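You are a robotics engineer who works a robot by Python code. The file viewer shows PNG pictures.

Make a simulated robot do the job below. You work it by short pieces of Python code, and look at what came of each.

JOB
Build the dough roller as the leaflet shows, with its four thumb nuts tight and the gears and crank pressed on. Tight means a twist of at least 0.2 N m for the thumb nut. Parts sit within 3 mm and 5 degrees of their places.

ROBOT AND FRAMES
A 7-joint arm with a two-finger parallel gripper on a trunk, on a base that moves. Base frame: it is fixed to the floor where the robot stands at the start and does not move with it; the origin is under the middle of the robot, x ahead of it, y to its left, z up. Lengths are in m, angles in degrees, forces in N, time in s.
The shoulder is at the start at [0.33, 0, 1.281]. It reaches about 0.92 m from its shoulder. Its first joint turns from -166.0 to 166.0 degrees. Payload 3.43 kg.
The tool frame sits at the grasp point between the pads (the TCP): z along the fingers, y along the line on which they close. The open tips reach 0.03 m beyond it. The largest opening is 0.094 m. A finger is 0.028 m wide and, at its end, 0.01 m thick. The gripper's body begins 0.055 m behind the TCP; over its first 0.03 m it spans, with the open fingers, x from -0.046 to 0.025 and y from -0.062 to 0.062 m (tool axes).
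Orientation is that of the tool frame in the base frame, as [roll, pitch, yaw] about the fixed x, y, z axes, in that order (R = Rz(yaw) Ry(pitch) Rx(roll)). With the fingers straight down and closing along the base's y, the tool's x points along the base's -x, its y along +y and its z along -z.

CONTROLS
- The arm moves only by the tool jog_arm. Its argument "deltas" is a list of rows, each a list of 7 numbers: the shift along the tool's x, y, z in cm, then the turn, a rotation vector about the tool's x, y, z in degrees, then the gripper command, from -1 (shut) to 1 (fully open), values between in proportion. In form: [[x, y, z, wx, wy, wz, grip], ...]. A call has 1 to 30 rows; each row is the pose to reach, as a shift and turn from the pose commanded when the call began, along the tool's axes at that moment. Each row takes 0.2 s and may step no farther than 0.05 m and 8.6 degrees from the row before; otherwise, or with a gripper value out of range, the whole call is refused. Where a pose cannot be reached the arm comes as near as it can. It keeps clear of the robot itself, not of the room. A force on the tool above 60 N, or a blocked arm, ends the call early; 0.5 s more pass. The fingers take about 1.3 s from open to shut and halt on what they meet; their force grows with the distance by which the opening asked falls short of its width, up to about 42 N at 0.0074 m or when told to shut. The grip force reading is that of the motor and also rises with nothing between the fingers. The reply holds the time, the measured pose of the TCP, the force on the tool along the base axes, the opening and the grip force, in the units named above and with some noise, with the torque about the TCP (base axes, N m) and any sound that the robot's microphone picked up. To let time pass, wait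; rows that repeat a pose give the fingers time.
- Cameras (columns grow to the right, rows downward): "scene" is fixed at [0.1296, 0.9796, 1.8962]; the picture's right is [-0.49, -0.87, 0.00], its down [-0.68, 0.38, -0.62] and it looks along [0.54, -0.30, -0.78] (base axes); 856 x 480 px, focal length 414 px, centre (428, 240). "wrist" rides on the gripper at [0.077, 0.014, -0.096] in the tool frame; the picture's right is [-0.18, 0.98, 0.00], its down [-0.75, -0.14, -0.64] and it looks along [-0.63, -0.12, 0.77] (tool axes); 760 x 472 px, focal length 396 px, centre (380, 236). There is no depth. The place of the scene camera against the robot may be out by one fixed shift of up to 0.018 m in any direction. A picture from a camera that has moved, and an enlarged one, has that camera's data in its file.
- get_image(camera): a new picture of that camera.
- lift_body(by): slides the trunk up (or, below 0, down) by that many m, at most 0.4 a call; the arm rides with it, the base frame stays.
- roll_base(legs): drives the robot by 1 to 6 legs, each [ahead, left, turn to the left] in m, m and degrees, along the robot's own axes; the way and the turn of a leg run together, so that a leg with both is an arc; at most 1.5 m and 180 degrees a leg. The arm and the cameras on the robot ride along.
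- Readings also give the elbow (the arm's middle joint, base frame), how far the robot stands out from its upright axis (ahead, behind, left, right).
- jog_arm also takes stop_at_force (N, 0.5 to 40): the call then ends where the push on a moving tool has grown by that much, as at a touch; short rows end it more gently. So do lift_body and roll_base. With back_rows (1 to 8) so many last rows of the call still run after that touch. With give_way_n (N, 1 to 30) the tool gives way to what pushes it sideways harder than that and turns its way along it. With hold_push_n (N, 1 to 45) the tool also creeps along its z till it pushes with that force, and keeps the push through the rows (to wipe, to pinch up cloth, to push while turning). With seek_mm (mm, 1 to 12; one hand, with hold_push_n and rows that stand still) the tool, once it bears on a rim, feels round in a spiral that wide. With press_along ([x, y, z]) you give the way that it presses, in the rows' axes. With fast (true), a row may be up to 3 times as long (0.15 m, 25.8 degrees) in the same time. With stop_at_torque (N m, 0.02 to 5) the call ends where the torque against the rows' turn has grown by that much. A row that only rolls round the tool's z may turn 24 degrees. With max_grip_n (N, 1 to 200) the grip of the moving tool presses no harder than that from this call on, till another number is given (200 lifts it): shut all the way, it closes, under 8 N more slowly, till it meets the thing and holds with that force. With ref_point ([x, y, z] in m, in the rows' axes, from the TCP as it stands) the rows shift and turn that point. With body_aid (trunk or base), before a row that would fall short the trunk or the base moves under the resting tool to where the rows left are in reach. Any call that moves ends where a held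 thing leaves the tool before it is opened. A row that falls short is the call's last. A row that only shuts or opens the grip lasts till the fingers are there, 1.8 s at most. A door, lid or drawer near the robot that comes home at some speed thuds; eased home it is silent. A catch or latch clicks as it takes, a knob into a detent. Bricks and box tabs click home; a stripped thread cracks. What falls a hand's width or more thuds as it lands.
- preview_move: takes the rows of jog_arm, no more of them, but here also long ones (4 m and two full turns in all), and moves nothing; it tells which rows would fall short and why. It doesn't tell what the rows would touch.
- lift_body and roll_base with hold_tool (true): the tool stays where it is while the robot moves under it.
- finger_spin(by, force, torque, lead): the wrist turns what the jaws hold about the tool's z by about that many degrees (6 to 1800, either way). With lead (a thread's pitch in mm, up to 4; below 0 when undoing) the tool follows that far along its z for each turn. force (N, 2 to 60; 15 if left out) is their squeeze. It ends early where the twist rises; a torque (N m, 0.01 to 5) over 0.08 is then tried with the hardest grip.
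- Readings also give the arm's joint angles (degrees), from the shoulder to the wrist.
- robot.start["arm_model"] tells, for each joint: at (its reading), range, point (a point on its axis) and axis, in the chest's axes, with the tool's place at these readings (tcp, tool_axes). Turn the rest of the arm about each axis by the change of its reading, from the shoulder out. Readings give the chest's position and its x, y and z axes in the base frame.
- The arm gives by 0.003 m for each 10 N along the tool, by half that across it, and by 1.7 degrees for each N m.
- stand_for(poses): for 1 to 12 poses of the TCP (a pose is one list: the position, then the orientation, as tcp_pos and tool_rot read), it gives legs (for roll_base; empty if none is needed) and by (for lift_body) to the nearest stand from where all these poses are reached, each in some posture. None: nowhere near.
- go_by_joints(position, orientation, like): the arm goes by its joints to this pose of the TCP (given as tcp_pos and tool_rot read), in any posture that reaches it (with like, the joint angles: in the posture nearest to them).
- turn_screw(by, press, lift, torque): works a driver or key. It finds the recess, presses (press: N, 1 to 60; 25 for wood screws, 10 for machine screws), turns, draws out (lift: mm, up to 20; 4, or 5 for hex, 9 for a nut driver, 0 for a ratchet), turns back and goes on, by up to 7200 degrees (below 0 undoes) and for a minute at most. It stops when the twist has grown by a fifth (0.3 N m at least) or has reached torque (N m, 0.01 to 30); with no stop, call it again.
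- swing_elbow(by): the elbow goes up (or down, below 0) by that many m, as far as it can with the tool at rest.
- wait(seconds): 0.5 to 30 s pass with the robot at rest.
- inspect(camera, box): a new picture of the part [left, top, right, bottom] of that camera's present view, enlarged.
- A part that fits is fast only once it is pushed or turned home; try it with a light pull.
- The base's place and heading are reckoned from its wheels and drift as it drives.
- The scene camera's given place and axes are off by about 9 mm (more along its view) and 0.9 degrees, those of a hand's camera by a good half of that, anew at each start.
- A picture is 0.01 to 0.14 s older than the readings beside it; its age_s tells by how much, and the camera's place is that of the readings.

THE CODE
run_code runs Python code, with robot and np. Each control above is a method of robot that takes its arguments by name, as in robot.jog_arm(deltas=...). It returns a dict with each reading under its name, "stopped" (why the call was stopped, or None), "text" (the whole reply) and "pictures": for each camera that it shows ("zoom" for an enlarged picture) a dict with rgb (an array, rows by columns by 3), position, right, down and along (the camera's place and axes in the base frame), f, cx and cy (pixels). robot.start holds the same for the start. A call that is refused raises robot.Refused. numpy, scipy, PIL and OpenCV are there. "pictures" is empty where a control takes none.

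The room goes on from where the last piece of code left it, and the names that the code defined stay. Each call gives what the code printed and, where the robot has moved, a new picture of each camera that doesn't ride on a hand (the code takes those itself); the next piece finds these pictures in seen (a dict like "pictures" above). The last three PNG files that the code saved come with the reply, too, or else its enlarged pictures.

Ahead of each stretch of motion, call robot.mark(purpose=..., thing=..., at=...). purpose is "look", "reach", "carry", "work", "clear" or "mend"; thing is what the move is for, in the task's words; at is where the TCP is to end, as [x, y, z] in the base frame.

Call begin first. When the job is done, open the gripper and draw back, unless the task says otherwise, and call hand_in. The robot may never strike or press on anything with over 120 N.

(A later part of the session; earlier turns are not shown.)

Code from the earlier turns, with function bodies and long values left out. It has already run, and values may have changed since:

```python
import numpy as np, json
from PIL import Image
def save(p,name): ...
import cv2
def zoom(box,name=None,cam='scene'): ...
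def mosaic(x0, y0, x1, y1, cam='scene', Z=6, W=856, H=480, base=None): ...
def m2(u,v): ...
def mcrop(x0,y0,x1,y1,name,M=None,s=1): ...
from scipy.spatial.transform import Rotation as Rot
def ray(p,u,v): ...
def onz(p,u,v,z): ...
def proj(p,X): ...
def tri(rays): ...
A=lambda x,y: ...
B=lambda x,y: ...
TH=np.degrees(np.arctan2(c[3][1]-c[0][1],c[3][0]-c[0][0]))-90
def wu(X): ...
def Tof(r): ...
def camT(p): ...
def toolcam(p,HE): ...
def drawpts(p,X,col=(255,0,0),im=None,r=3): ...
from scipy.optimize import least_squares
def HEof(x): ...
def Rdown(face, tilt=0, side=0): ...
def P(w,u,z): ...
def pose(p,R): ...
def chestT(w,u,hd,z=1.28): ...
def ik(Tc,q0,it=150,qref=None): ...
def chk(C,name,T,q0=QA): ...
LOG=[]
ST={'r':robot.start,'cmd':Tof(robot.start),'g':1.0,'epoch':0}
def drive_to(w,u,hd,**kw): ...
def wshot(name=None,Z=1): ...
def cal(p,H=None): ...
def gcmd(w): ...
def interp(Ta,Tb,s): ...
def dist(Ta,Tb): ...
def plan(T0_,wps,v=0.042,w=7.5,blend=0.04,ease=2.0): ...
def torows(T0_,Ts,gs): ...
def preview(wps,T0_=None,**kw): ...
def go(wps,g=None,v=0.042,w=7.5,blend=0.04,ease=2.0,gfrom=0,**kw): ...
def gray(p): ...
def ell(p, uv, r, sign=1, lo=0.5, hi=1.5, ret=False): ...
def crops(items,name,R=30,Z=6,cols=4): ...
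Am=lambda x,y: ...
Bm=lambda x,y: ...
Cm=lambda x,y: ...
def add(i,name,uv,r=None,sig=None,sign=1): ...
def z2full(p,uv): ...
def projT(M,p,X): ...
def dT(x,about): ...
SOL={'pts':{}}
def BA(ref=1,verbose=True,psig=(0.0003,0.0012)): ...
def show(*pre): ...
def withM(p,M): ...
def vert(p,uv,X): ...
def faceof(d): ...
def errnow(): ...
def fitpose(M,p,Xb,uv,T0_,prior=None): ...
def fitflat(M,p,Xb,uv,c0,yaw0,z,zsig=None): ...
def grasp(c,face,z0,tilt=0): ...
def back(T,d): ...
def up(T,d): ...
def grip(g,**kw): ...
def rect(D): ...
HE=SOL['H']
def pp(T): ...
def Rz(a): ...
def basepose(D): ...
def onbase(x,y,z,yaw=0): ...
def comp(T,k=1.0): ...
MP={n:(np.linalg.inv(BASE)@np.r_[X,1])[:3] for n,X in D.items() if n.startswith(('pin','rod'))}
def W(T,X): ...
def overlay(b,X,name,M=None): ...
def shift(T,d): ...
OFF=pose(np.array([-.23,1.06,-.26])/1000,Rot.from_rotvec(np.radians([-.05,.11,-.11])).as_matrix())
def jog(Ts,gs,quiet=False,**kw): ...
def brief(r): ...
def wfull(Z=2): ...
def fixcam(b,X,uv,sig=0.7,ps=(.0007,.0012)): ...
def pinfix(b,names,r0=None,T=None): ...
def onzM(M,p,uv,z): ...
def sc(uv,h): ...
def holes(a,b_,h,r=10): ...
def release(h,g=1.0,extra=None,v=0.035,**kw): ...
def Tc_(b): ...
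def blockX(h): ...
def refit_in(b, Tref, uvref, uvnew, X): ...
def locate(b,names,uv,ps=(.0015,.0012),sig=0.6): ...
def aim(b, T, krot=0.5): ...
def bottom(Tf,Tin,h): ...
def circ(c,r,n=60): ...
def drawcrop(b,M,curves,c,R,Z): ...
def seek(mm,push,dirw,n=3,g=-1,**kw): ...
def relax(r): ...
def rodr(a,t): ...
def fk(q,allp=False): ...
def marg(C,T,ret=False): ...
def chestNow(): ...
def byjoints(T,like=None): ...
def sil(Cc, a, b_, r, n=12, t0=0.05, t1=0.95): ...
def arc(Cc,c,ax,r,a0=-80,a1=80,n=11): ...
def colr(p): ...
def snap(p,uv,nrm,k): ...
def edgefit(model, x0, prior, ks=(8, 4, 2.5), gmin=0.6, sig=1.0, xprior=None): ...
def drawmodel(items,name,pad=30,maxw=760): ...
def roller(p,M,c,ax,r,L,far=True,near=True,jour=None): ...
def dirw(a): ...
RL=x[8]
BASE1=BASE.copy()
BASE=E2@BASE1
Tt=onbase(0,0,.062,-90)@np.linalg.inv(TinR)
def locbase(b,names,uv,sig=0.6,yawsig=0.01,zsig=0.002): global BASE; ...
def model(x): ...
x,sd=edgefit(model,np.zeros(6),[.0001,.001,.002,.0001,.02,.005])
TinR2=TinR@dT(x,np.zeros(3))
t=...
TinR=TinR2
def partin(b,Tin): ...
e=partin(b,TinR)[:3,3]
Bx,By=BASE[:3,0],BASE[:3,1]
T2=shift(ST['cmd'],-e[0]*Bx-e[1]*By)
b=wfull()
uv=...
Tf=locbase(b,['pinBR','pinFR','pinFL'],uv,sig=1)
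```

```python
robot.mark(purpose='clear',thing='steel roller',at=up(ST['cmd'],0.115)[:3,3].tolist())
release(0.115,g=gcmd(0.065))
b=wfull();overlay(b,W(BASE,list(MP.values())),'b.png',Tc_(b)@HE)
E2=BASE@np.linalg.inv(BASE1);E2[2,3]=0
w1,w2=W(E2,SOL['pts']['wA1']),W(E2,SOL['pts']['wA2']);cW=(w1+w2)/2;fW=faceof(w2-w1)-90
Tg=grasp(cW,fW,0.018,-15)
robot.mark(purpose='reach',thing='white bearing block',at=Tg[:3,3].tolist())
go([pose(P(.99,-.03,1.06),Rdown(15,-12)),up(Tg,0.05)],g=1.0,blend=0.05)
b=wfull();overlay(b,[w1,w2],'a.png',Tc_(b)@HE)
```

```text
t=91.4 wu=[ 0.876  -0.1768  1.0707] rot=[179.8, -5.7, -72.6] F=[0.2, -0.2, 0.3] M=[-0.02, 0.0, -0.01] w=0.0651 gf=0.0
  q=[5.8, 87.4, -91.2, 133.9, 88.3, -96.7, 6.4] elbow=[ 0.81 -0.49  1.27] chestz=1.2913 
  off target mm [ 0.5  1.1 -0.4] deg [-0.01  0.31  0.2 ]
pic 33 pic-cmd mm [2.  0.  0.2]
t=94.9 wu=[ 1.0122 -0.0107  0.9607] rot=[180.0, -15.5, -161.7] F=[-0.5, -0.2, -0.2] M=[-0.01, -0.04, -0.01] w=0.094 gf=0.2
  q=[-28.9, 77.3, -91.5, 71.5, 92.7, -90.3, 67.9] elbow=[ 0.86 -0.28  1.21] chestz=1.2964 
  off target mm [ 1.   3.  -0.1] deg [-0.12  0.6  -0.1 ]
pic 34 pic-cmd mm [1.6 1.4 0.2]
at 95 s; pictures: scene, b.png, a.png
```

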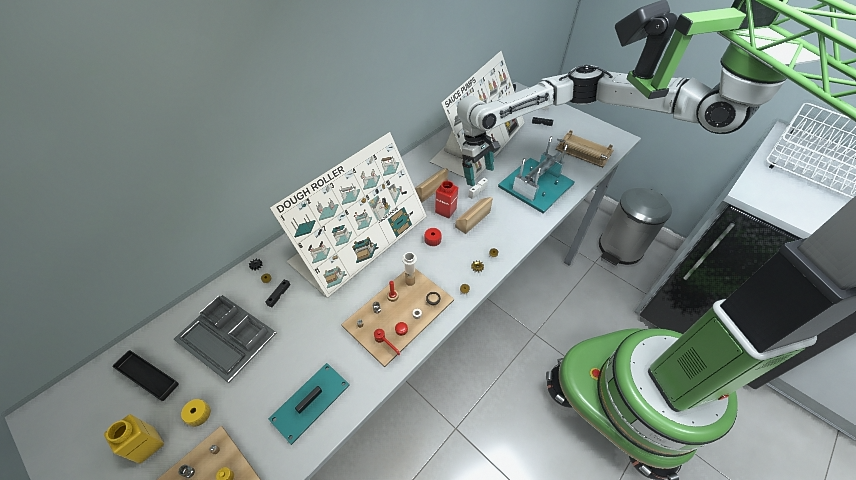

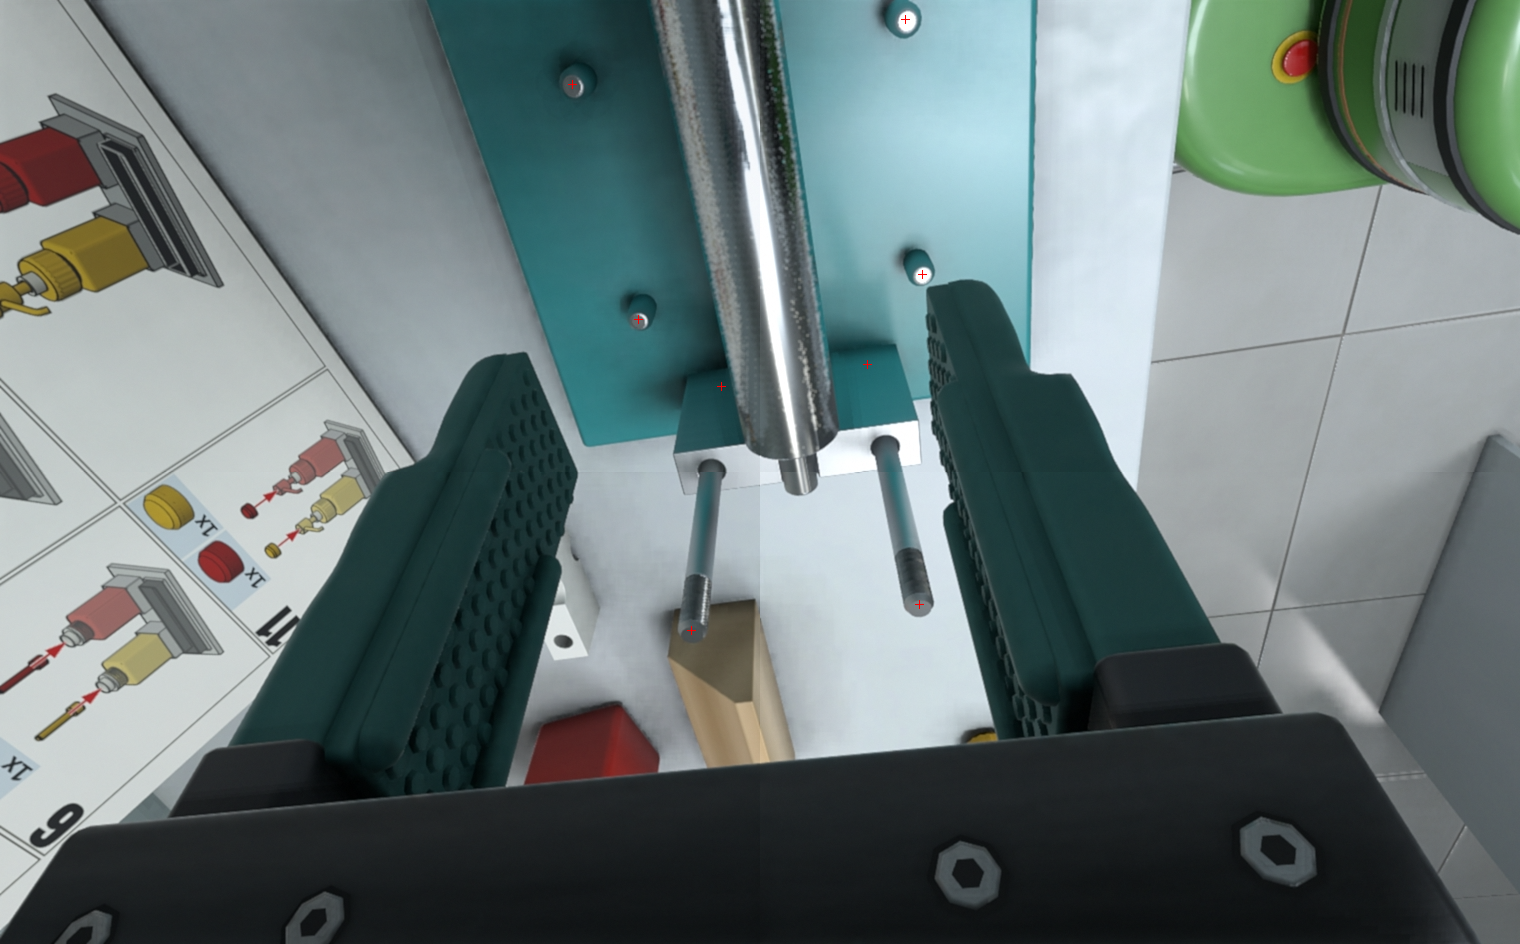

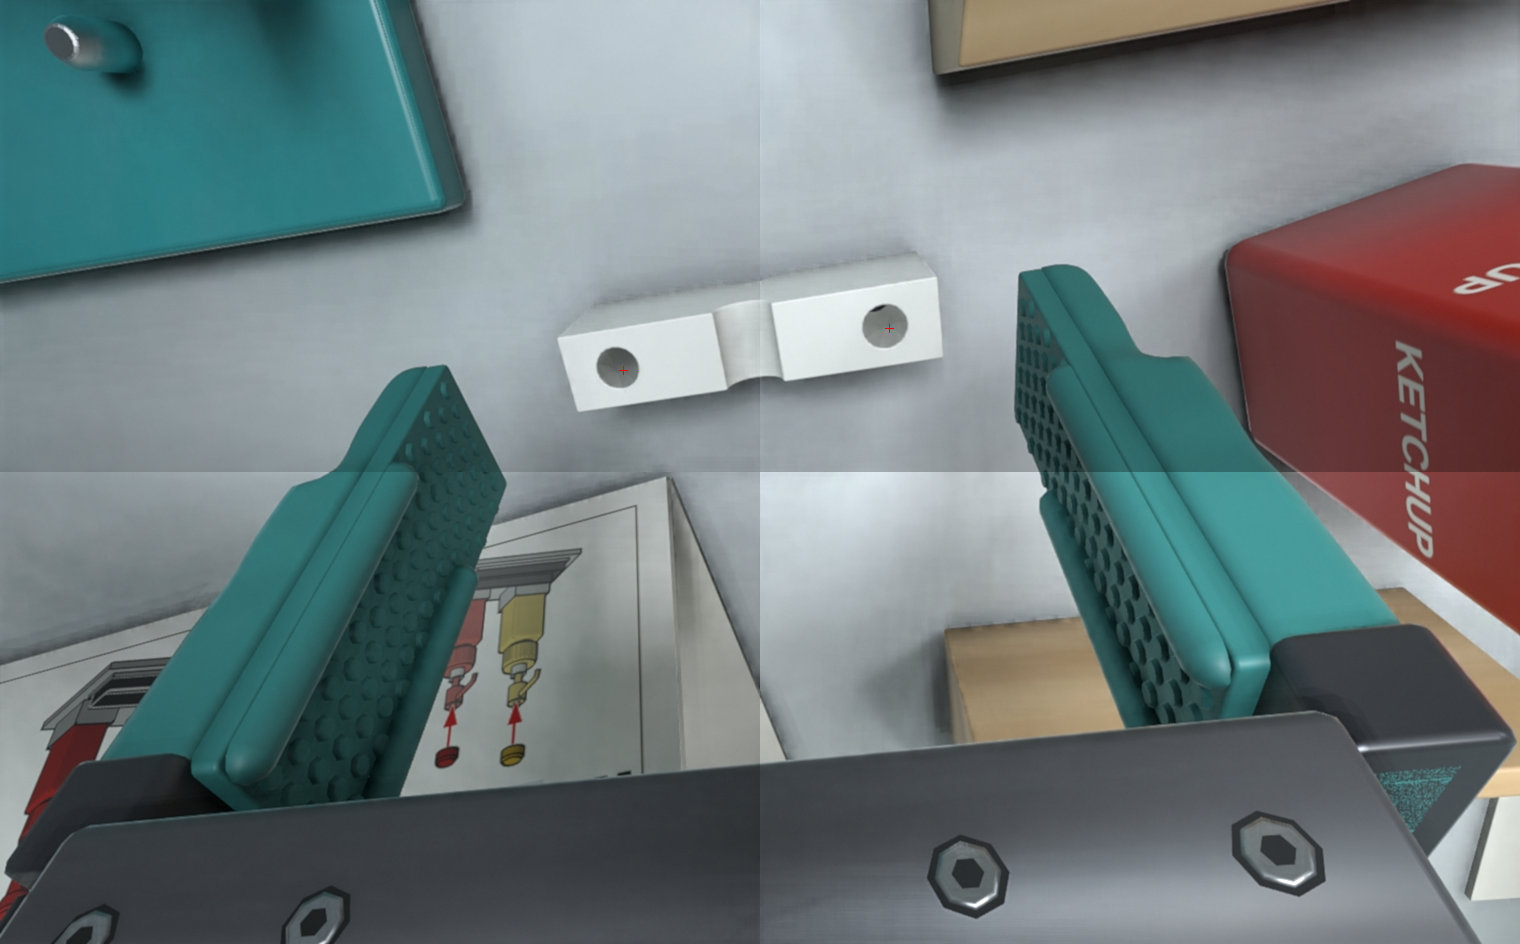

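```python
HX2=np.array([(-.03,0,0),(.03,0,0)])
def findholes(b,M,T,sign=1,r=.0051):
    out=[]
    for X in W(T,HX2):
        u0=projT(M,b,X);d=(X-M[:3,3])@M[:3,2];out.append(ell(b,u0,r*b['f']/d,sign,lo=.6,hi=1.4))
    return np.array(out)
def fitblock(b,T,sign=1,uv=None):
    M=Tc_(b)@HE
    if uv is None: uv=findholes(b,M,T,sign)
    Tn,yw,res=fitflat(M,b,HX2,uv,T[:3,3],faceof(T[:3,0]),T[2,3],0.002)
    print('block',wu(Tn[:3,3]),round(yw,2),'moved mm',(wu(Tn[:3,3]-T[:3,3])*1000).round(1),res.round(1));return Tn
def inhand(b,Tw,sign=1):
    Tn=fitblock(b,Tw,sign);Ti=np.linalg.inv(Tc_(b))@Tn;b['holes']=findholes(b,HE,Ti,sign);print('in hand',pp(Ti));return Ti
BW=fitblock(b,pose(cW,Rz(TH+fW+90)))
Tg=grasp(BW[:3,3],faceof(BW[:3,0])-90,0.018,-15)
go(Tg,v=0.02)
b=wfull();BW2=fitblock(b,BW)
assert np.linalg.norm(BW2[:3,3]-BW[:3,3])<0.003
grip(-1)
b=wfull();Tin=inhand(b,BW2);bref=b
Tt=onbase(0,.08,.1375+.034+.004,180)@np.linalg.inv(Tin);print(wu(Tt[:3,3]),faceof(-Tt[:3,0]))
robot.mark(purpose='carry',thing='white bearing block',at=up(Tt,-.0795)[:3,3].tolist())
T0c=ST['cmd']
go([pose(P(.99,-.015,1.085),Rdown(20,-15)),up(Tt,0.014),Tt],v=0.035,blend=[0.05,0.012])
b=wfull();overlay(b,W(BASE,list(MP.values())),'a.png',Tc_(b)@HE)
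```

```text
block [ 1.0059 -0.0137  0.8942] 90.81 moved mm [-0.9 -1.   0.5] [ 0.1 -0.  -0.1  0.   0.3]
t=96.3 wu=[ 1.0115 -0.013   0.9118] rot=[179.9, -15.4, -161.7] F=[0.4, -0.2, 0.8] M=[-0.01, 0.0, -0.02] w=0.094 gf=0.1
  q=[-30.2, 74.5, -94.6, 67.8, 91.4, -86.2, 65.4] elbow=[ 0.85 -0.27  1.19] chestz=1.2911 
  off target mm [1.2 1.7 0.4] deg [ 0.    0.54 -0.07]
pic 35 pic-cmd mm [1.2 0.6 1. ]
block [ 1.0059 -0.0129  0.893 ] 90.87 moved mm [ 0.   0.7 -1.1] [-0.1  0.   0.1 -0.  -0.6]
t=97.5 wu=[ 1.0113 -0.0115  0.912 ] rot=[179.9, -15.5, -161.7] F=[0.4, 0.4, -0.2] M=[-0.02, -0.02, -0.01] w=0.0831 gf=41.9
  q=[-30.3, 74.4, -94.5, 67.6, 91.3, -86.3, 65.2] elbow=[ 0.85 -0.27  1.19] chestz=1.2911 ['mean force: [0.11, 0.34, 0.19]']
  off target mm [1.1 3.2 0.6] deg [-0.03  0.63 -0.07]
pic 36 pic-cmd mm [ 0.8  1.6 -0.5]
block [ 1.0058 -0.0135  0.894 ] 90.92 moved mm [-0.1 -0.6  1. ] [ 0.1 -0.  -0.1  0.   0.5]
in hand (array([-0.14,  0.04, 18.17]), array([164.54,  -0.23,  90.05]))
[ 0.8743 -0.0931  1.0696] 89.87270921077652
t=101.1 wu=[ 0.8754 -0.0932  1.0697] rot=[179.5, -15.5, -72.6] F=[0.0, 0.0, -0.5] M=[0.01, 0.0, -0.03] w=0.0831 gf=42.2
  q=[-13.1, 86.9, -94.1, 122.5, 89.5, -103.2, 14.6] elbow=[ 0.86 -0.38  1.29] chestz=1.3077 
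  off target mm [0.  0.2 0.3] deg [-0.24  0.26 -0.08]
pic 37 pic-cmd mm [1.4 0.5 0.8]
at 101 s; pictures: scene, a.png
```

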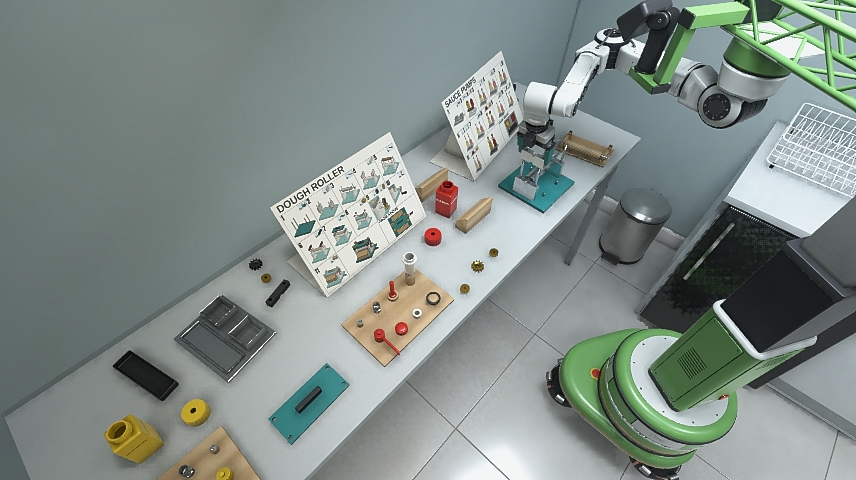

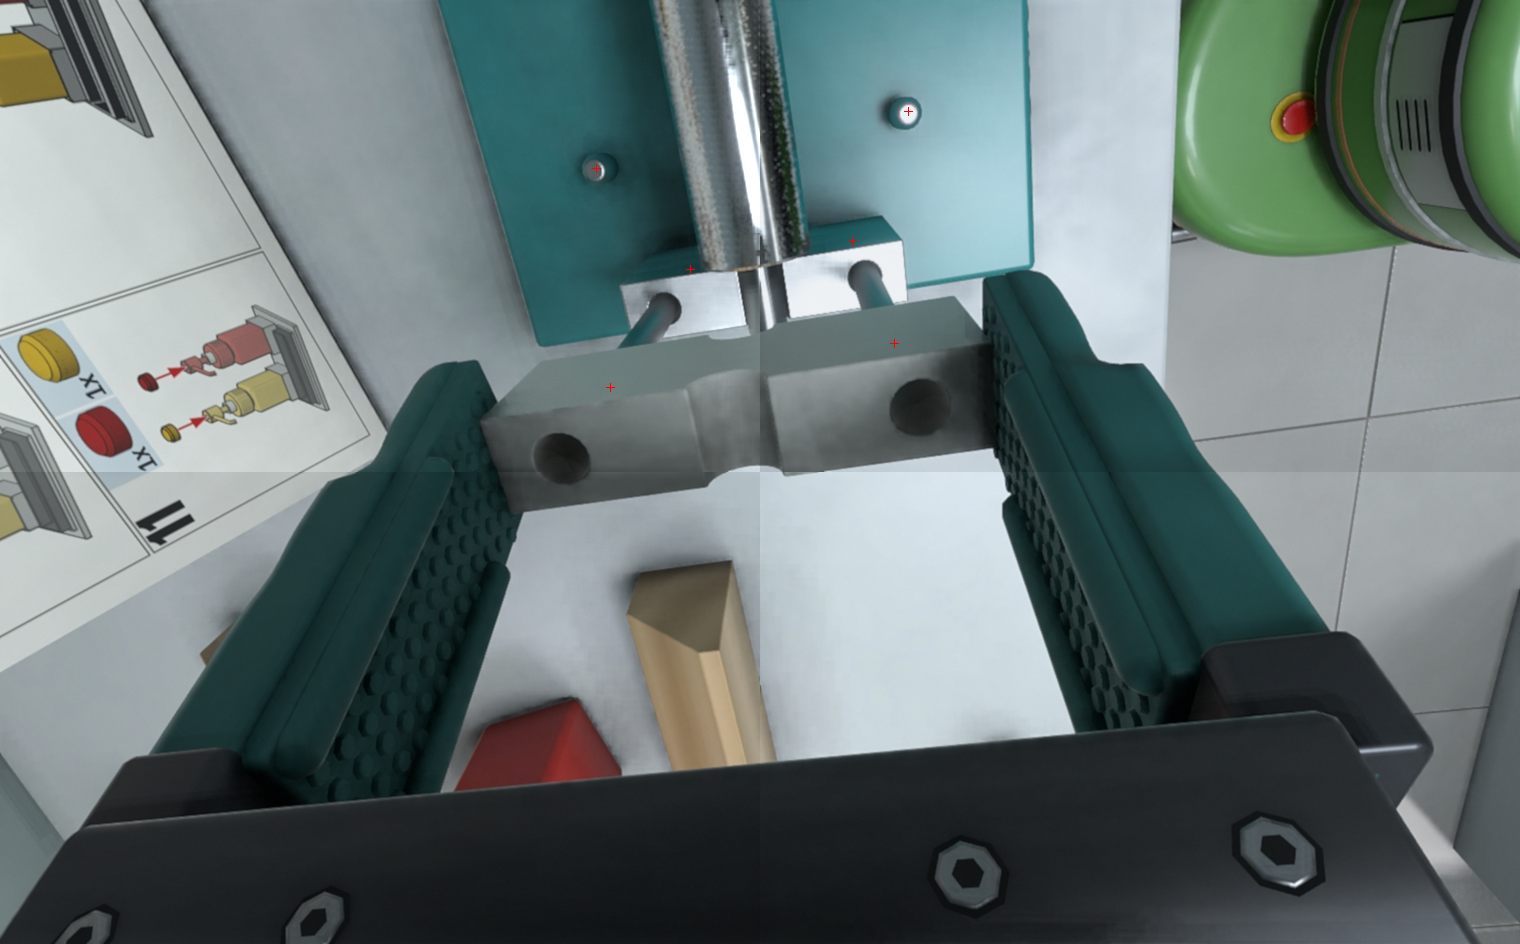

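```python
def pins(b,names):
    M=Tc_(b)@HE;uv=[]
    for X in W(BASE,[MP[n] for n in names]):
        d=(X-M[:3,3])@M[:3,2];uv.append(ell(b,projT(M,b,X),0.0027*b['f']/d,-1,lo=.6,hi=1.4))
    return uv
def insert(b,Tin,h,ytgt,zseat,stop=8,over=0.001):
    T=partin(b,Tin);bt=W(T,[[-.03,0,-h],[.03,0,-h]]);print('bottom',(bt*1000).round(2),pp(T)[1])
    e=bt.mean(0)-[0,ytgt,0];T2=shift(ST['cmd'],-e[0]*BASE[:3,0]-e[1]*BASE[:3,1])
    yaw=(pp(T)[1][2]+90)%180-90;T2=dT(np.r_[0,0,0,0,0,-np.radians(yaw)*(abs(yaw)>0.25)],(BASE@T)[:3,3])@T2
    d_end=e[2]-zseat+over;d1=e[2]-0.1215
    ds=[0.001]+list(np.linspace(0.004,d1,max(2,int(np.ceil(d1/0.005)))))
    ds+=[d for d in(d1+.002,d1+.004,d1+.006) if d<d_end-0.001]
    n=int(np.ceil((d_end-ds[-1])/0.005));ds+=list(np.linspace(ds[-1],d_end,n+1)[1:])
    ST['ins']=up(T2,-d_end)
    return jog([up(T2,-d) for d in ds],[-1]*len(ds),stop_at_force=stop)
uv=pins(b,['pinBL','pinFL']);locbase(b,['pinBL','pinFL'],uv,yawsig=.002)
print(findholes(b,HE,Tin)-bref['holes'])
r=insert(b,Tin,.034,.08,.0615)
b=wfull();overlay(b,W(BASE,list(MP.values())),'a.png',Tc_(b)@HE);print(pp(np.linalg.inv(BASE)@Tc_(b)@Tin))
```

```text
res [ 0.3  0.6 -0.3 -0.6 -0.   0.1  0.8 -0.8  0.   0. ] base moved mm [0.15 0.71 1.52] yaw -0.09 -> [ 0.8741 -0.1771  0.878 ] -0.27
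[[0.1182 0.5695]
 [0.0239 0.851 ]]
bottom [[ 29.55  79.17 139.89]
 [-30.45  79.14 140.09]] [   0.15   -0.19 -179.98]
t=103.6 wu=[ 0.8763 -0.0911  1.046 ] rot=[179.7, -15.6, -72.7] F=[0.0, -0.9, 2.1] M=[-0.05, -0.06, -0.06] w=0.0831 gf=41.8
  q=[-13.8, 91.4, -97.4, 122.4, 91.5, -98.0, 14.8] elbow=[ 0.86 -0.38  1.29] chestz=1.2869 ["stopped in row 10: the force on the tool changed by as much as was asked; the commanded pose now lies on the row's line, as far along as the tool got"]
  off target mm [ 0.4  1.5 56.1] deg [-0.28  0.05 -0.13]
pic 38 pic-cmd mm [0.5 0.5 1.3]
(array([  0.13,  80.08, 150.6 ]), array([  0.2 ,  -0.11, 179.96]))
at 104 s; pictures: scene, a.png
```

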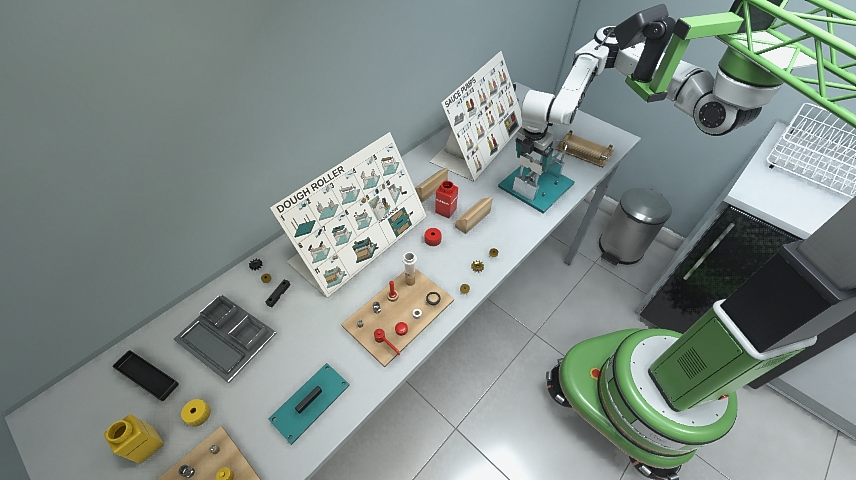

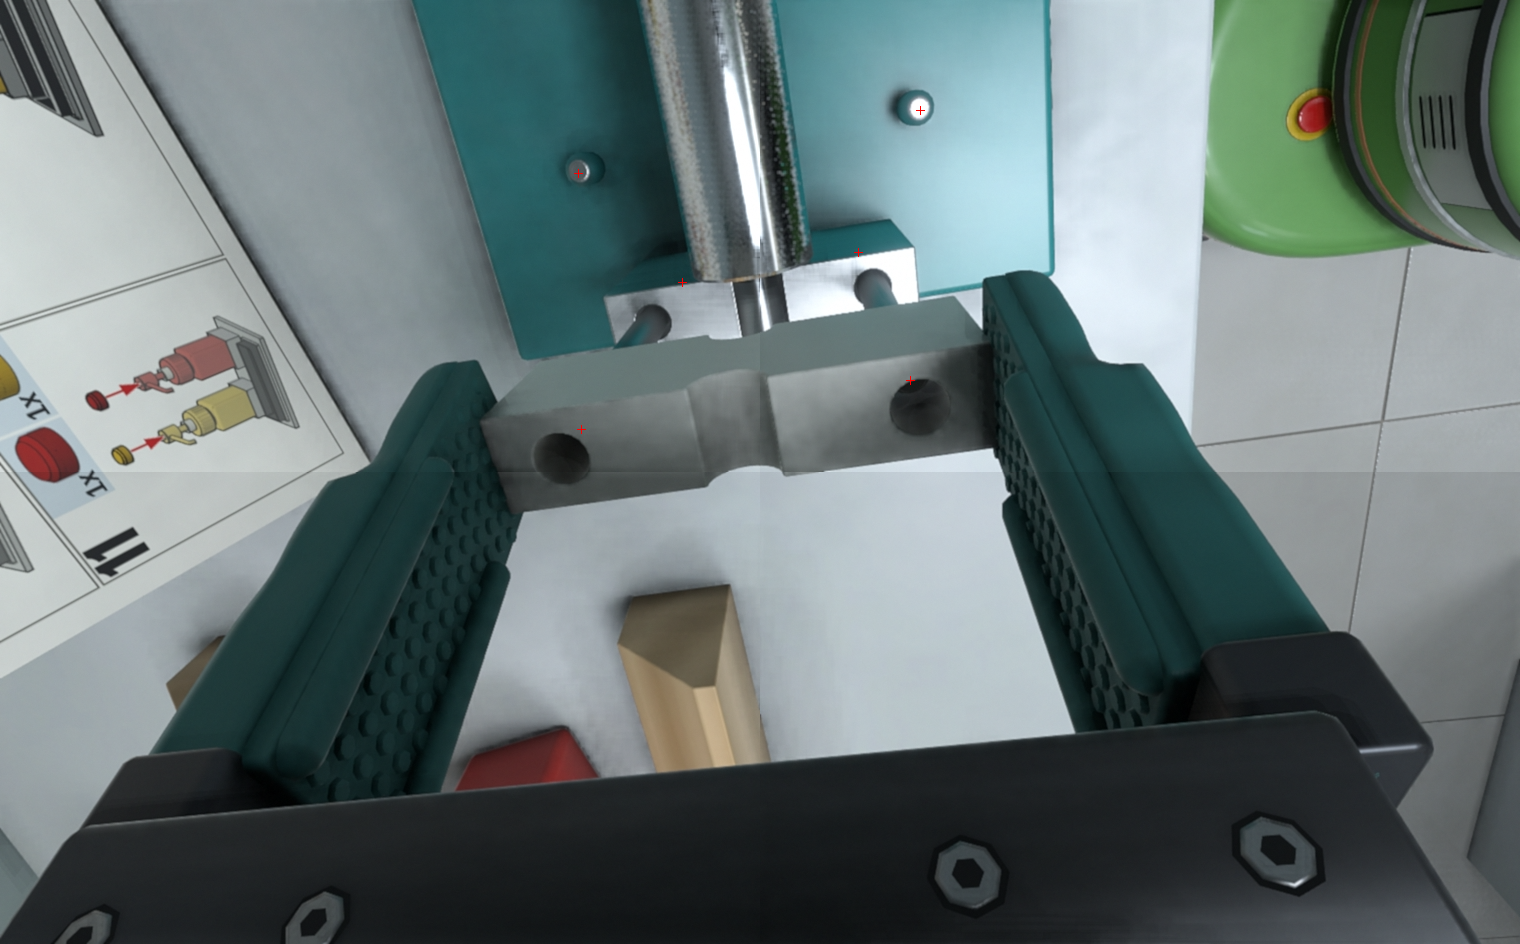

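```python
def recentre(b,Tin,h,ytgt,zseat,names,stop=8,over=0.001,bias=(0,0)):
    uv=pins(b,names);locbase(b,names,uv,yawsig=.002)
    T=partin(b,Tin);bt=W(T,[[-.03,0,-h],[.03,0,-h]]);print('bottom',(bt*1000).round(2),pp(T)[1])
    e=bt.mean(0)-[bias[0],ytgt+bias[1],0];T2=shift(ST['cmd'],-e[0]*BASE[:3,0]-e[1]*BASE[:3,1])
    d_end=e[2]-zseat+over
    ds=[-0.0015,-0.0015]+[d for d in(0,0.002,0.004) if d<d_end-0.001];n=int(np.ceil((d_end-ds[-1])/0.005));ds+=list(np.linspace(ds[-1],d_end,n+1)[1:])
    return jog([up(T2,-d) for d in ds],[-1]*len(ds),stop_at_force=stop)
r=recentre(b,Tin,.034,.08,.0615,['pinBL','pinFL'])
b=wfull();overlay(b,W(BASE,list(MP.values())),'a.png',Tc_(b)@HE);print(pp(np.linalg.inv(BASE)@Tc_(b)@Tin))
```

```text
res [-0.  -0.   0.   0.   0.  -0.1 -0.   0.   0.   0. ] base moved mm [ 0.12 -0.61 -0.05] yaw 0.0 -> [ 0.8742 -0.1777  0.878 ] -0.27
bottom [[ 29.95  80.54 116.6 ]
 [-30.05  80.59 116.71]] [  0.2   -0.11 179.95]
t=105.4 wu=[ 0.8767 -0.091   1.0459] rot=[179.9, -15.7, -72.8] F=[0.1, -0.1, 0.8] M=[-0.01, -0.01, -0.04] w=0.0831 gf=41.4
  q=[-13.9, 91.3, -97.4, 122.4, 91.2, -98.3, 15.0] elbow=[ 0.86 -0.38  1.29] chestz=1.2869 ["stopped in row 7: the force on the tool changed by as much as was asked; the commanded pose now lies on the row's line, as far along as the tool got"]
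  off target mm [ 0.8  2.1 56.1] deg [-0.32 -0.16 -0.17]
pic 39 pic-cmd mm [1.3 0.9 1.7]
(array([  0.07,  80.62, 150.67]), array([  0.39,   0.1 , 179.83]))
at 105 s; pictures: scene, a.png
```

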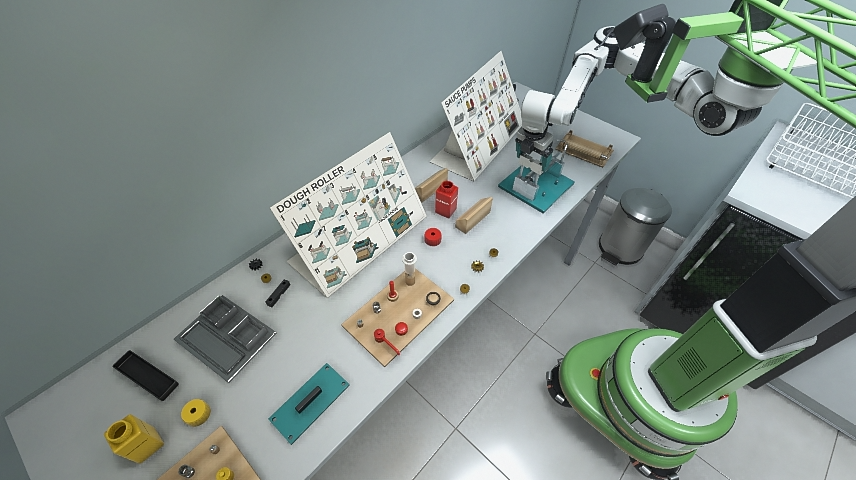

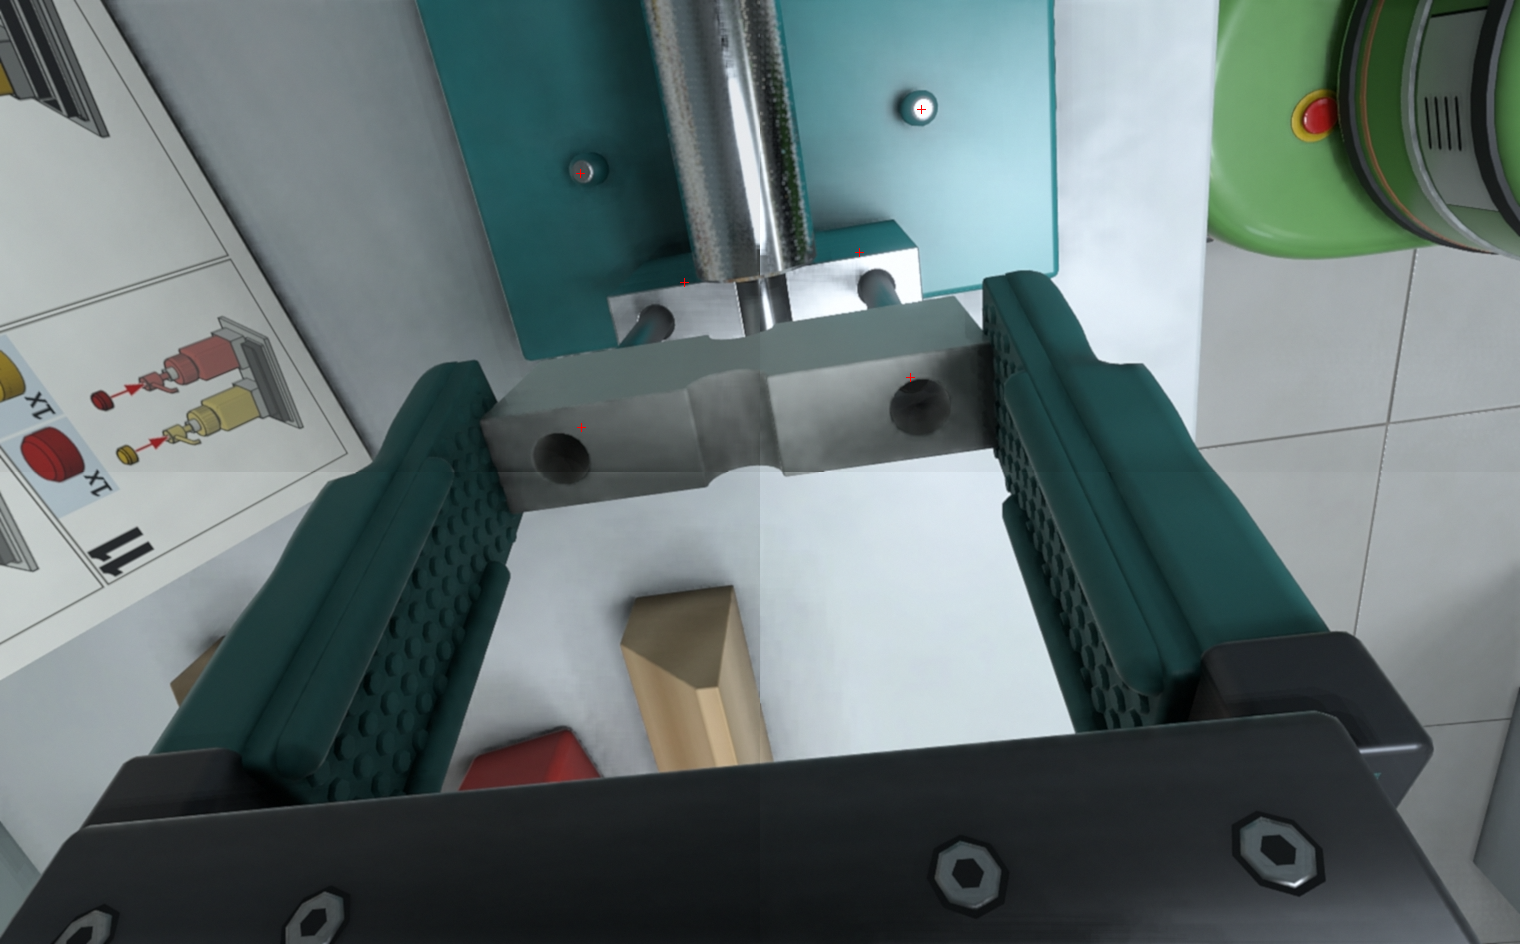

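```python
def jog(Ts,gs,quiet=False,**kw):
    c0=ST['cmd']
    r=robot.jog_arm(deltas=torows(c0,Ts,gs),**kw);ST['r']=r;ST['g']=gs[-1]
    special=any(k in kw for k in('hold_push_n','give_way_n','seek_mm'))
    M=Tof(r)@OFF
    if special: ST['cmd']=M
    elif r['stopped'] and "on the row's line" in r['stopped']:
        k=int(r['stopped'].split('row ')[1].split(':')[0]);L=[c0]+list(Ts);A_,B_=L[k-1],L[k]
        cand=[interp(A_,B_,s) for s in np.linspace(-4,1,101)]
        ST['cmd']=min(cand,key=lambda T:dist(T,M)[0]+dist(T,M)[1]*.002)
    elif r['stopped']: ST['cmd']=M
    else: ST['cmd']=Ts[-1]
    if not quiet: brief(r);print('  off target mm',(wu(M[:3,3]-Ts[-1][:3,3])*1000).round(1),'deg',np.degrees(Rot.from_matrix(M[:3,:3]@Ts[-1][:3,:3].T).as_rotvec()).round(2))
    return r
ZSTEP=0.1170
def wiggle_down(b,Tin,h,ytgt,zseat,stop=12,over=0.001,rad=0.0008,xy=None):
    T=partin(b,Tin);bt=W(T,[[-.03,0,-h],[.03,0,-h]]);print('bottom',(bt*1000).round(2),pp(T)[1])
    e=bt.mean(0)-[0,ytgt,0];T2=shift(ST['cmd'],-e[0]*BASE[:3,0]-e[1]*BASE[:3,1])
    yaw=(pp(T)[1][2]+90)%180-90;T2=dT(np.r_[0,0,0,0,0,-np.radians(yaw)*(abs(yaw)>0.2)],(BASE@T)[:3,3])@T2
    d1=e[2]-ZSTEP;d_end=e[2]-zseat+over;Ts=[]
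    if d1>0.003: Ts+=[up(T2,-d) for d in np.r_[0.001,np.linspace(0.001,d1,int(np.ceil(d1/0.005))+1)[1:]]]
    for k,a in enumerate(np.radians(np.arange(0,480,60))):
        Ts.append(shift(up(T2,-d1-0.0012-0.0001*k),rad*(np.cos(a)*BASE[:3,0]+np.sin(a)*BASE[:3,1])))
    d2=d1+0.003
    if d_end>d2: Ts+=[up(T2,-d) for d in np.linspace(d2,d_end,int(np.ceil((d_end-d2)/0.005))+1)]
    else: Ts.append(up(T2,-d_end))
    return jog(Ts,[-1]*len(Ts),stop_at_force=stop)
uv=pins(b,['pinBL','pinFL']);locbase(b,['pinBL','pinFL'],uv,yawsig=.002)
r=wiggle_down(b,Tin,.034,.08,.0615)
b=wfull();overlay(b,W(BASE,list(MP.values())),'a.png',Tc_(b)@HE);print(pp(np.linalg.inv(BASE)@Tc_(b)@Tin))
```

```text
res [ 0.1  0.4 -0.1 -0.4 -0.  -0.   0.2 -0.5  0.  -0. ] base moved mm [-0.56 -0.25  0.46] yaw -0.06 -> [ 0.8736 -0.178   0.8785] -0.33
bottom [[ 30.6   80.58 116.26]
 [-29.4   80.7  116.16]] [  0.39   0.1  179.89]
t=108.1 wu=[ 0.8755 -0.092   1.0465] rot=[179.9, -15.5, -72.8] F=[-0.9, 0.4, -0.6] M=[0.0, 0.03, 0.01] w=0.0831 gf=41.3
  q=[-13.6, 91.0, -97.2, 122.8, 91.0, -98.3, 15.1] elbow=[ 0.86 -0.38  1.29] chestz=1.2869 ["stopped in row 11: the force on the tool changed by as much as was asked; the commanded pose now lies on the row's line, as far along as the tool got"]
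  off target mm [ 0.2  1.2 56.2] deg [-0.13 -0.1  -0.17]
pic 40 pic-cmd mm [0.7 0.3 0.4]
(array([ -0.09,  80.28, 150.66]), array([  0.22,   0.01, 179.87]))
at 108 s; pictures: scene, a.png
```

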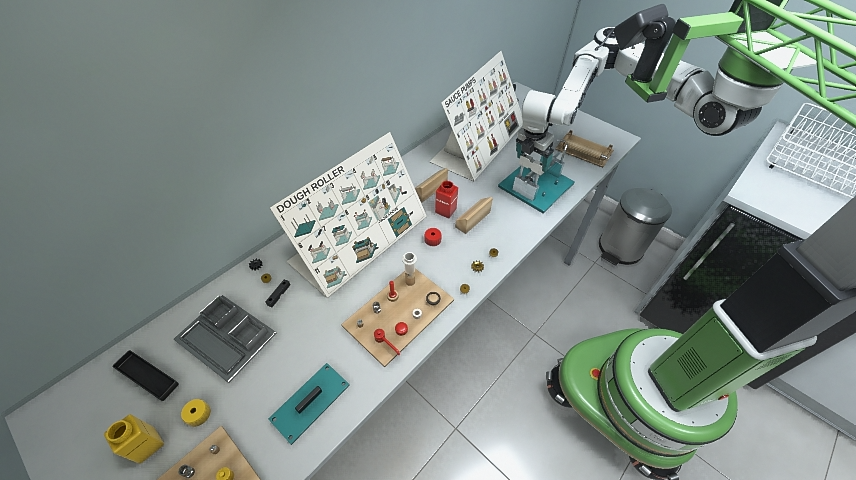

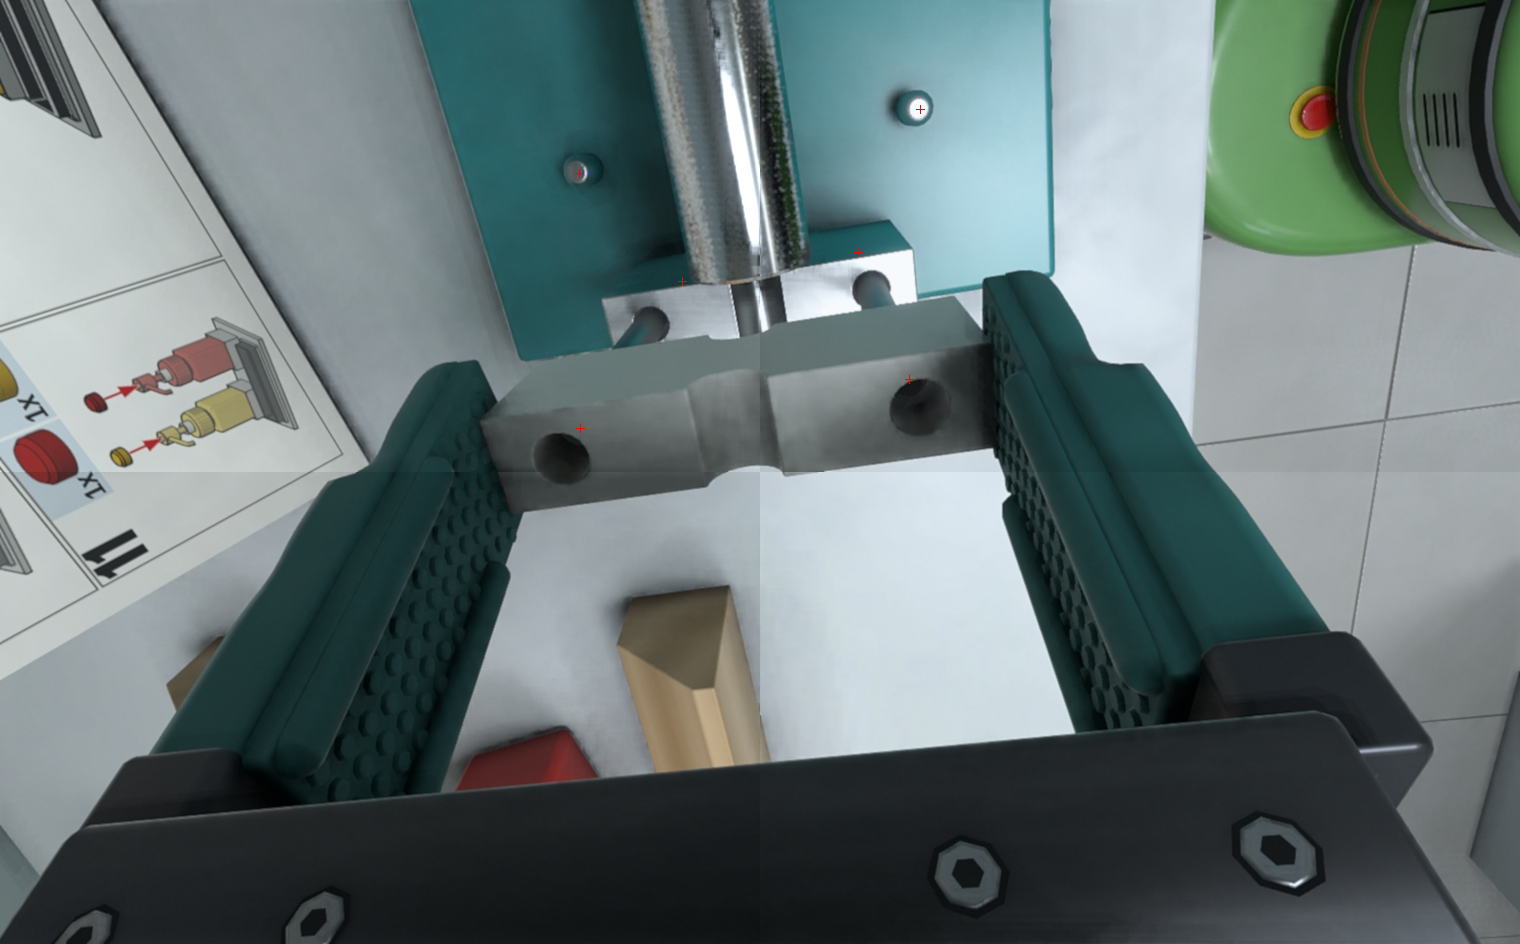

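```python
robot.mark(purpose='mend',thing='white bearing block',at=up(ST['cmd'],-0.056)[:3,3].tolist())
def offs(b,Tin,h,ytgt,names):
    uv=pins(b,names);locbase(b,names,uv,yawsig=.002)
    T=partin(b,Tin);bt=W(T,[[-.03,0,-h],[.03,0,-h]]);print('bottom',(bt*1000).round(2),pp(T)[1]);return bt.mean(0)-[0,ytgt,0]
e=offs(b,Tin,.034,.08,['pinBL','pinFL'])
T2=shift(up(ST['cmd'],0.003),-e[0]*BASE[:3,0]-(e[1]+0.0002)*BASE[:3,1])
jog([up(ST['cmd'],0.003),T2],[-1,-1])
b=wfull();e=offs(b,Tin,.034,.08,['pinBL','pinFL'])
pz_=dict(zoom([260,130,500,260],cam='wrist'));q=dict(pz_);q['rgb']=cv2.resize(pz_['rgb'],None,fx=2,fy=2,interpolation=cv2.INTER_CUBIC);q['f']*=2;q['cx']*=2;q['cy']*=2
im=np.clip((q['rgb']/255.)**0.6*255,0,255).astype(np.uint8)
Mb=b['Tf']@HE
for X,col in [(W(BASE,circ([sx,.08,z],r_)),c_) for sx in(-.03,.03) for z,r_,c_ in((.062,.004,(255,0,0)),(.1375,.003,(0,0,255)))]+[(W(b['Tf']@Tin,circ([sx,0,0],.0046)),(255,255,0)) for sx in(-.03,.03)]:
    cv2.polylines(im,[np.round(projT(Mb,q,X)*8).astype(np.int32)],False,col,1,cv2.LINE_AA,3)
Image.fromarray(im).save('a.png')
```

```text
res [ 0.1  0.3 -0.1 -0.3  0.  -0.   0.1 -0.3  0.  -0. ] base moved mm [ 0.4  -0.34  0.26] yaw -0.04 -> [ 0.874  -0.1783  0.8787] -0.37
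bottom [[ 29.47  80.45 116.41]
 [-30.54  80.54 116.4 ]] [  0.22   0.01 179.91]
t=108.6 wu=[ 0.8745 -0.0919  1.0508] rot=[179.9, -15.6, -72.9] F=[0.1, -0.1, -0.8] M=[-0.01, 0.01, -0.01] w=0.0831 gf=42.0
  q=[-13.6, 91.3, -96.8, 122.8, 91.4, -98.5, 15.1] elbow=[ 0.86 -0.38  1.29] chestz=1.287 
  off target mm [-1.2  2.   1.3] deg [-0.22 -0.13 -0.27]
pic 41 pic-cmd mm [-0.   2.4  1.9]
res [ 0.  -0.  -0.   0.   0.1  0.   0.1  0.   0.   0. ] base moved mm [ 0.67 -0.08  0.24] yaw 0.0 -> [ 0.8747 -0.1784  0.879 ] -0.36
bottom [[ 29.46  80.04 119.22]
 [-30.54  80.1  119.08]] [  0.     0.14 179.95]
at 109 s; pictures: scene, a.png
```

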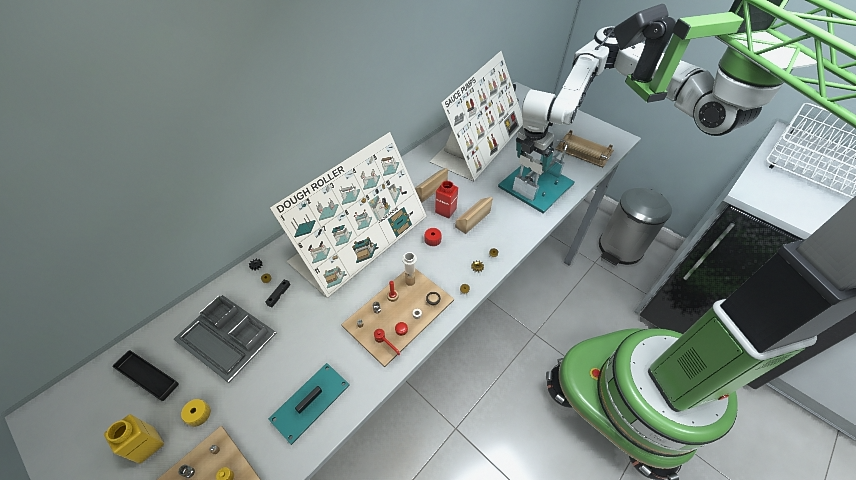

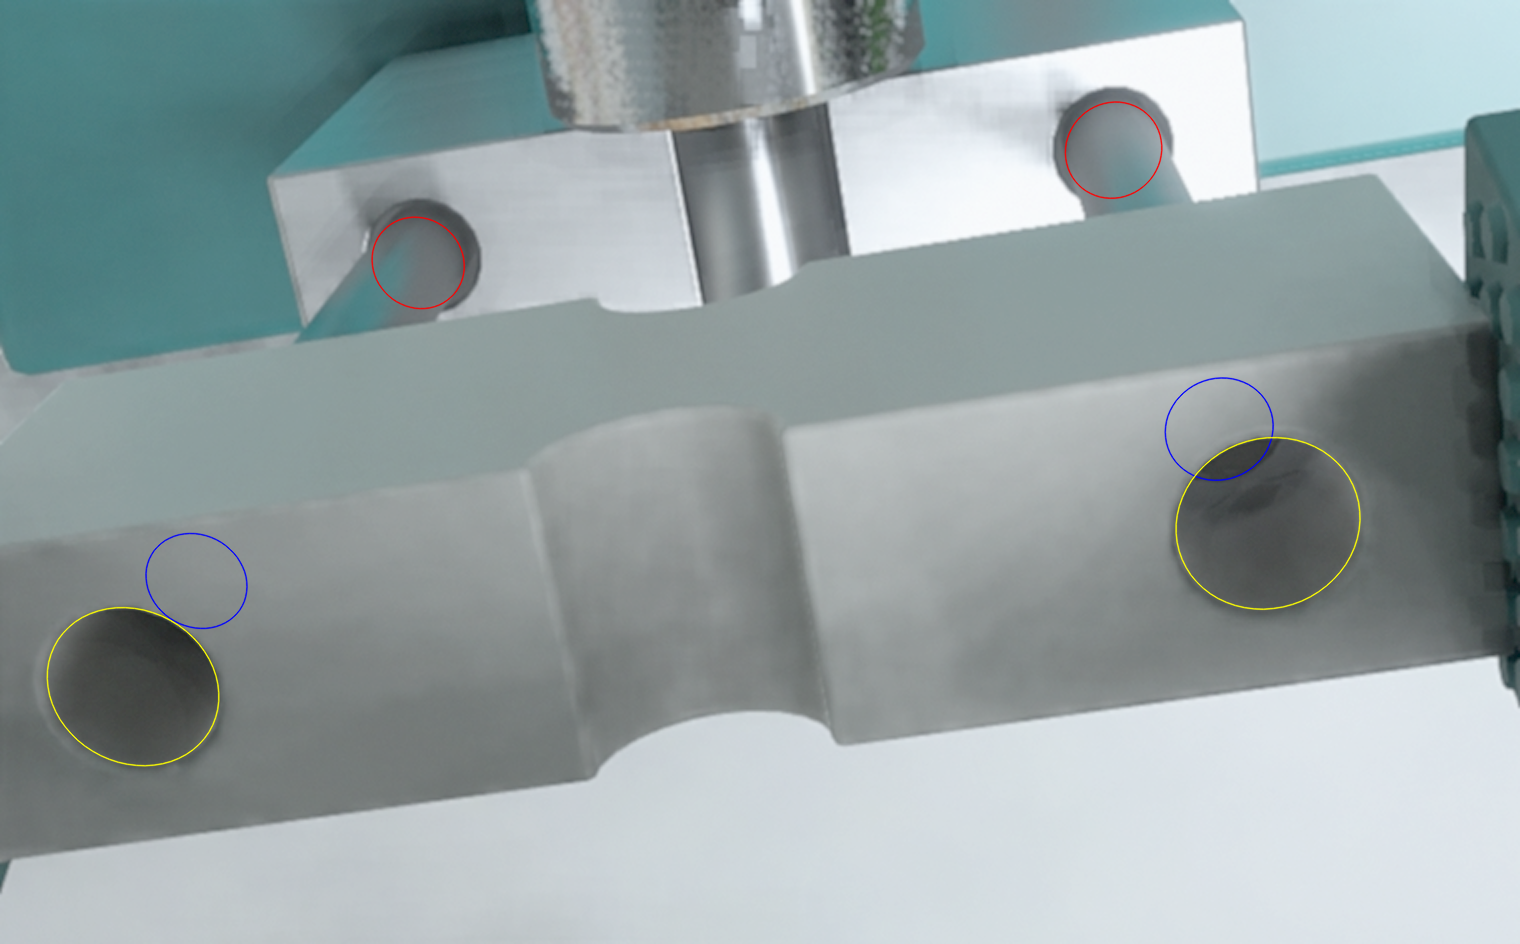

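```python
def trim(e,dz=0.0,k=1.0):
    T2=shift(up(ST['cmd'],dz),-k*e[0]*BASE[:3,0]-k*e[1]*BASE[:3,1]);return jog([T2],[-1],quiet=True)
trim(e,-0.001)
b=wfull();e=offs(b,Tin,.034,.08,['pinBL','pinFL'])
if np.hypot(*e[:2])>0.0003:
    trim(e,-0.0003)
    b=wfull();e=offs(b,Tin,.034,.08,['pinBL','pinFL'])
def slide(e,zseat,stop=8,over=0.001):
    d_end=e[2]-zseat+over;T2=ST['cmd'];ds=[d for d in(.0015,.003,.005) if d<d_end-.001];ds+=list(np.linspace(ds[-1],d_end,int(np.ceil((d_end-ds[-1])/.005))+1)[1:])
    return jog([up(T2,-d) for d in ds],[-1]*len(ds),stop_at_force=stop)
if np.hypot(*e[:2])<0.0004:
    r=slide(e,.0615)
    b=wfull();overlay(b,W(BASE,list(MP.values())),'a.png',Tc_(b)@HE);print(pp(np.linalg.inv(BASE)@Tc_(b)@Tin))
```

```text
pic 42 pic-cmd mm [1.8 0.8 2.1]
res [-0.   0.1  0.  -0.1 -0.   0.  -0.1 -0.2 -0.  -0. ] base moved mm [-0.21  0.55 -0.29] yaw -0.02 -> [ 0.8745 -0.1779  0.8787] -0.38
bottom [[ 30.22  79.38 118.53]
 [-29.79  79.41 118.35]] [  0.07   0.17 179.97]
pic 43 pic-cmd mm [1.5 1.2 0.7]
res [ 0.1  0.3 -0.1 -0.3 -0.1  0.   0.1 -0.4  0.  -0. ] base moved mm [-0.45  0.43  0.16] yaw -0.04 -> [ 0.874  -0.1774  0.8788] -0.42
bottom [[ 30.34  79.6  118.04]
 [-29.67  79.59 117.92]] [   0.04    0.11 -179.99]
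at 110 s; pictures: scene, 356_zoom.png, 357_zoom.png, 358_zoom.png
```

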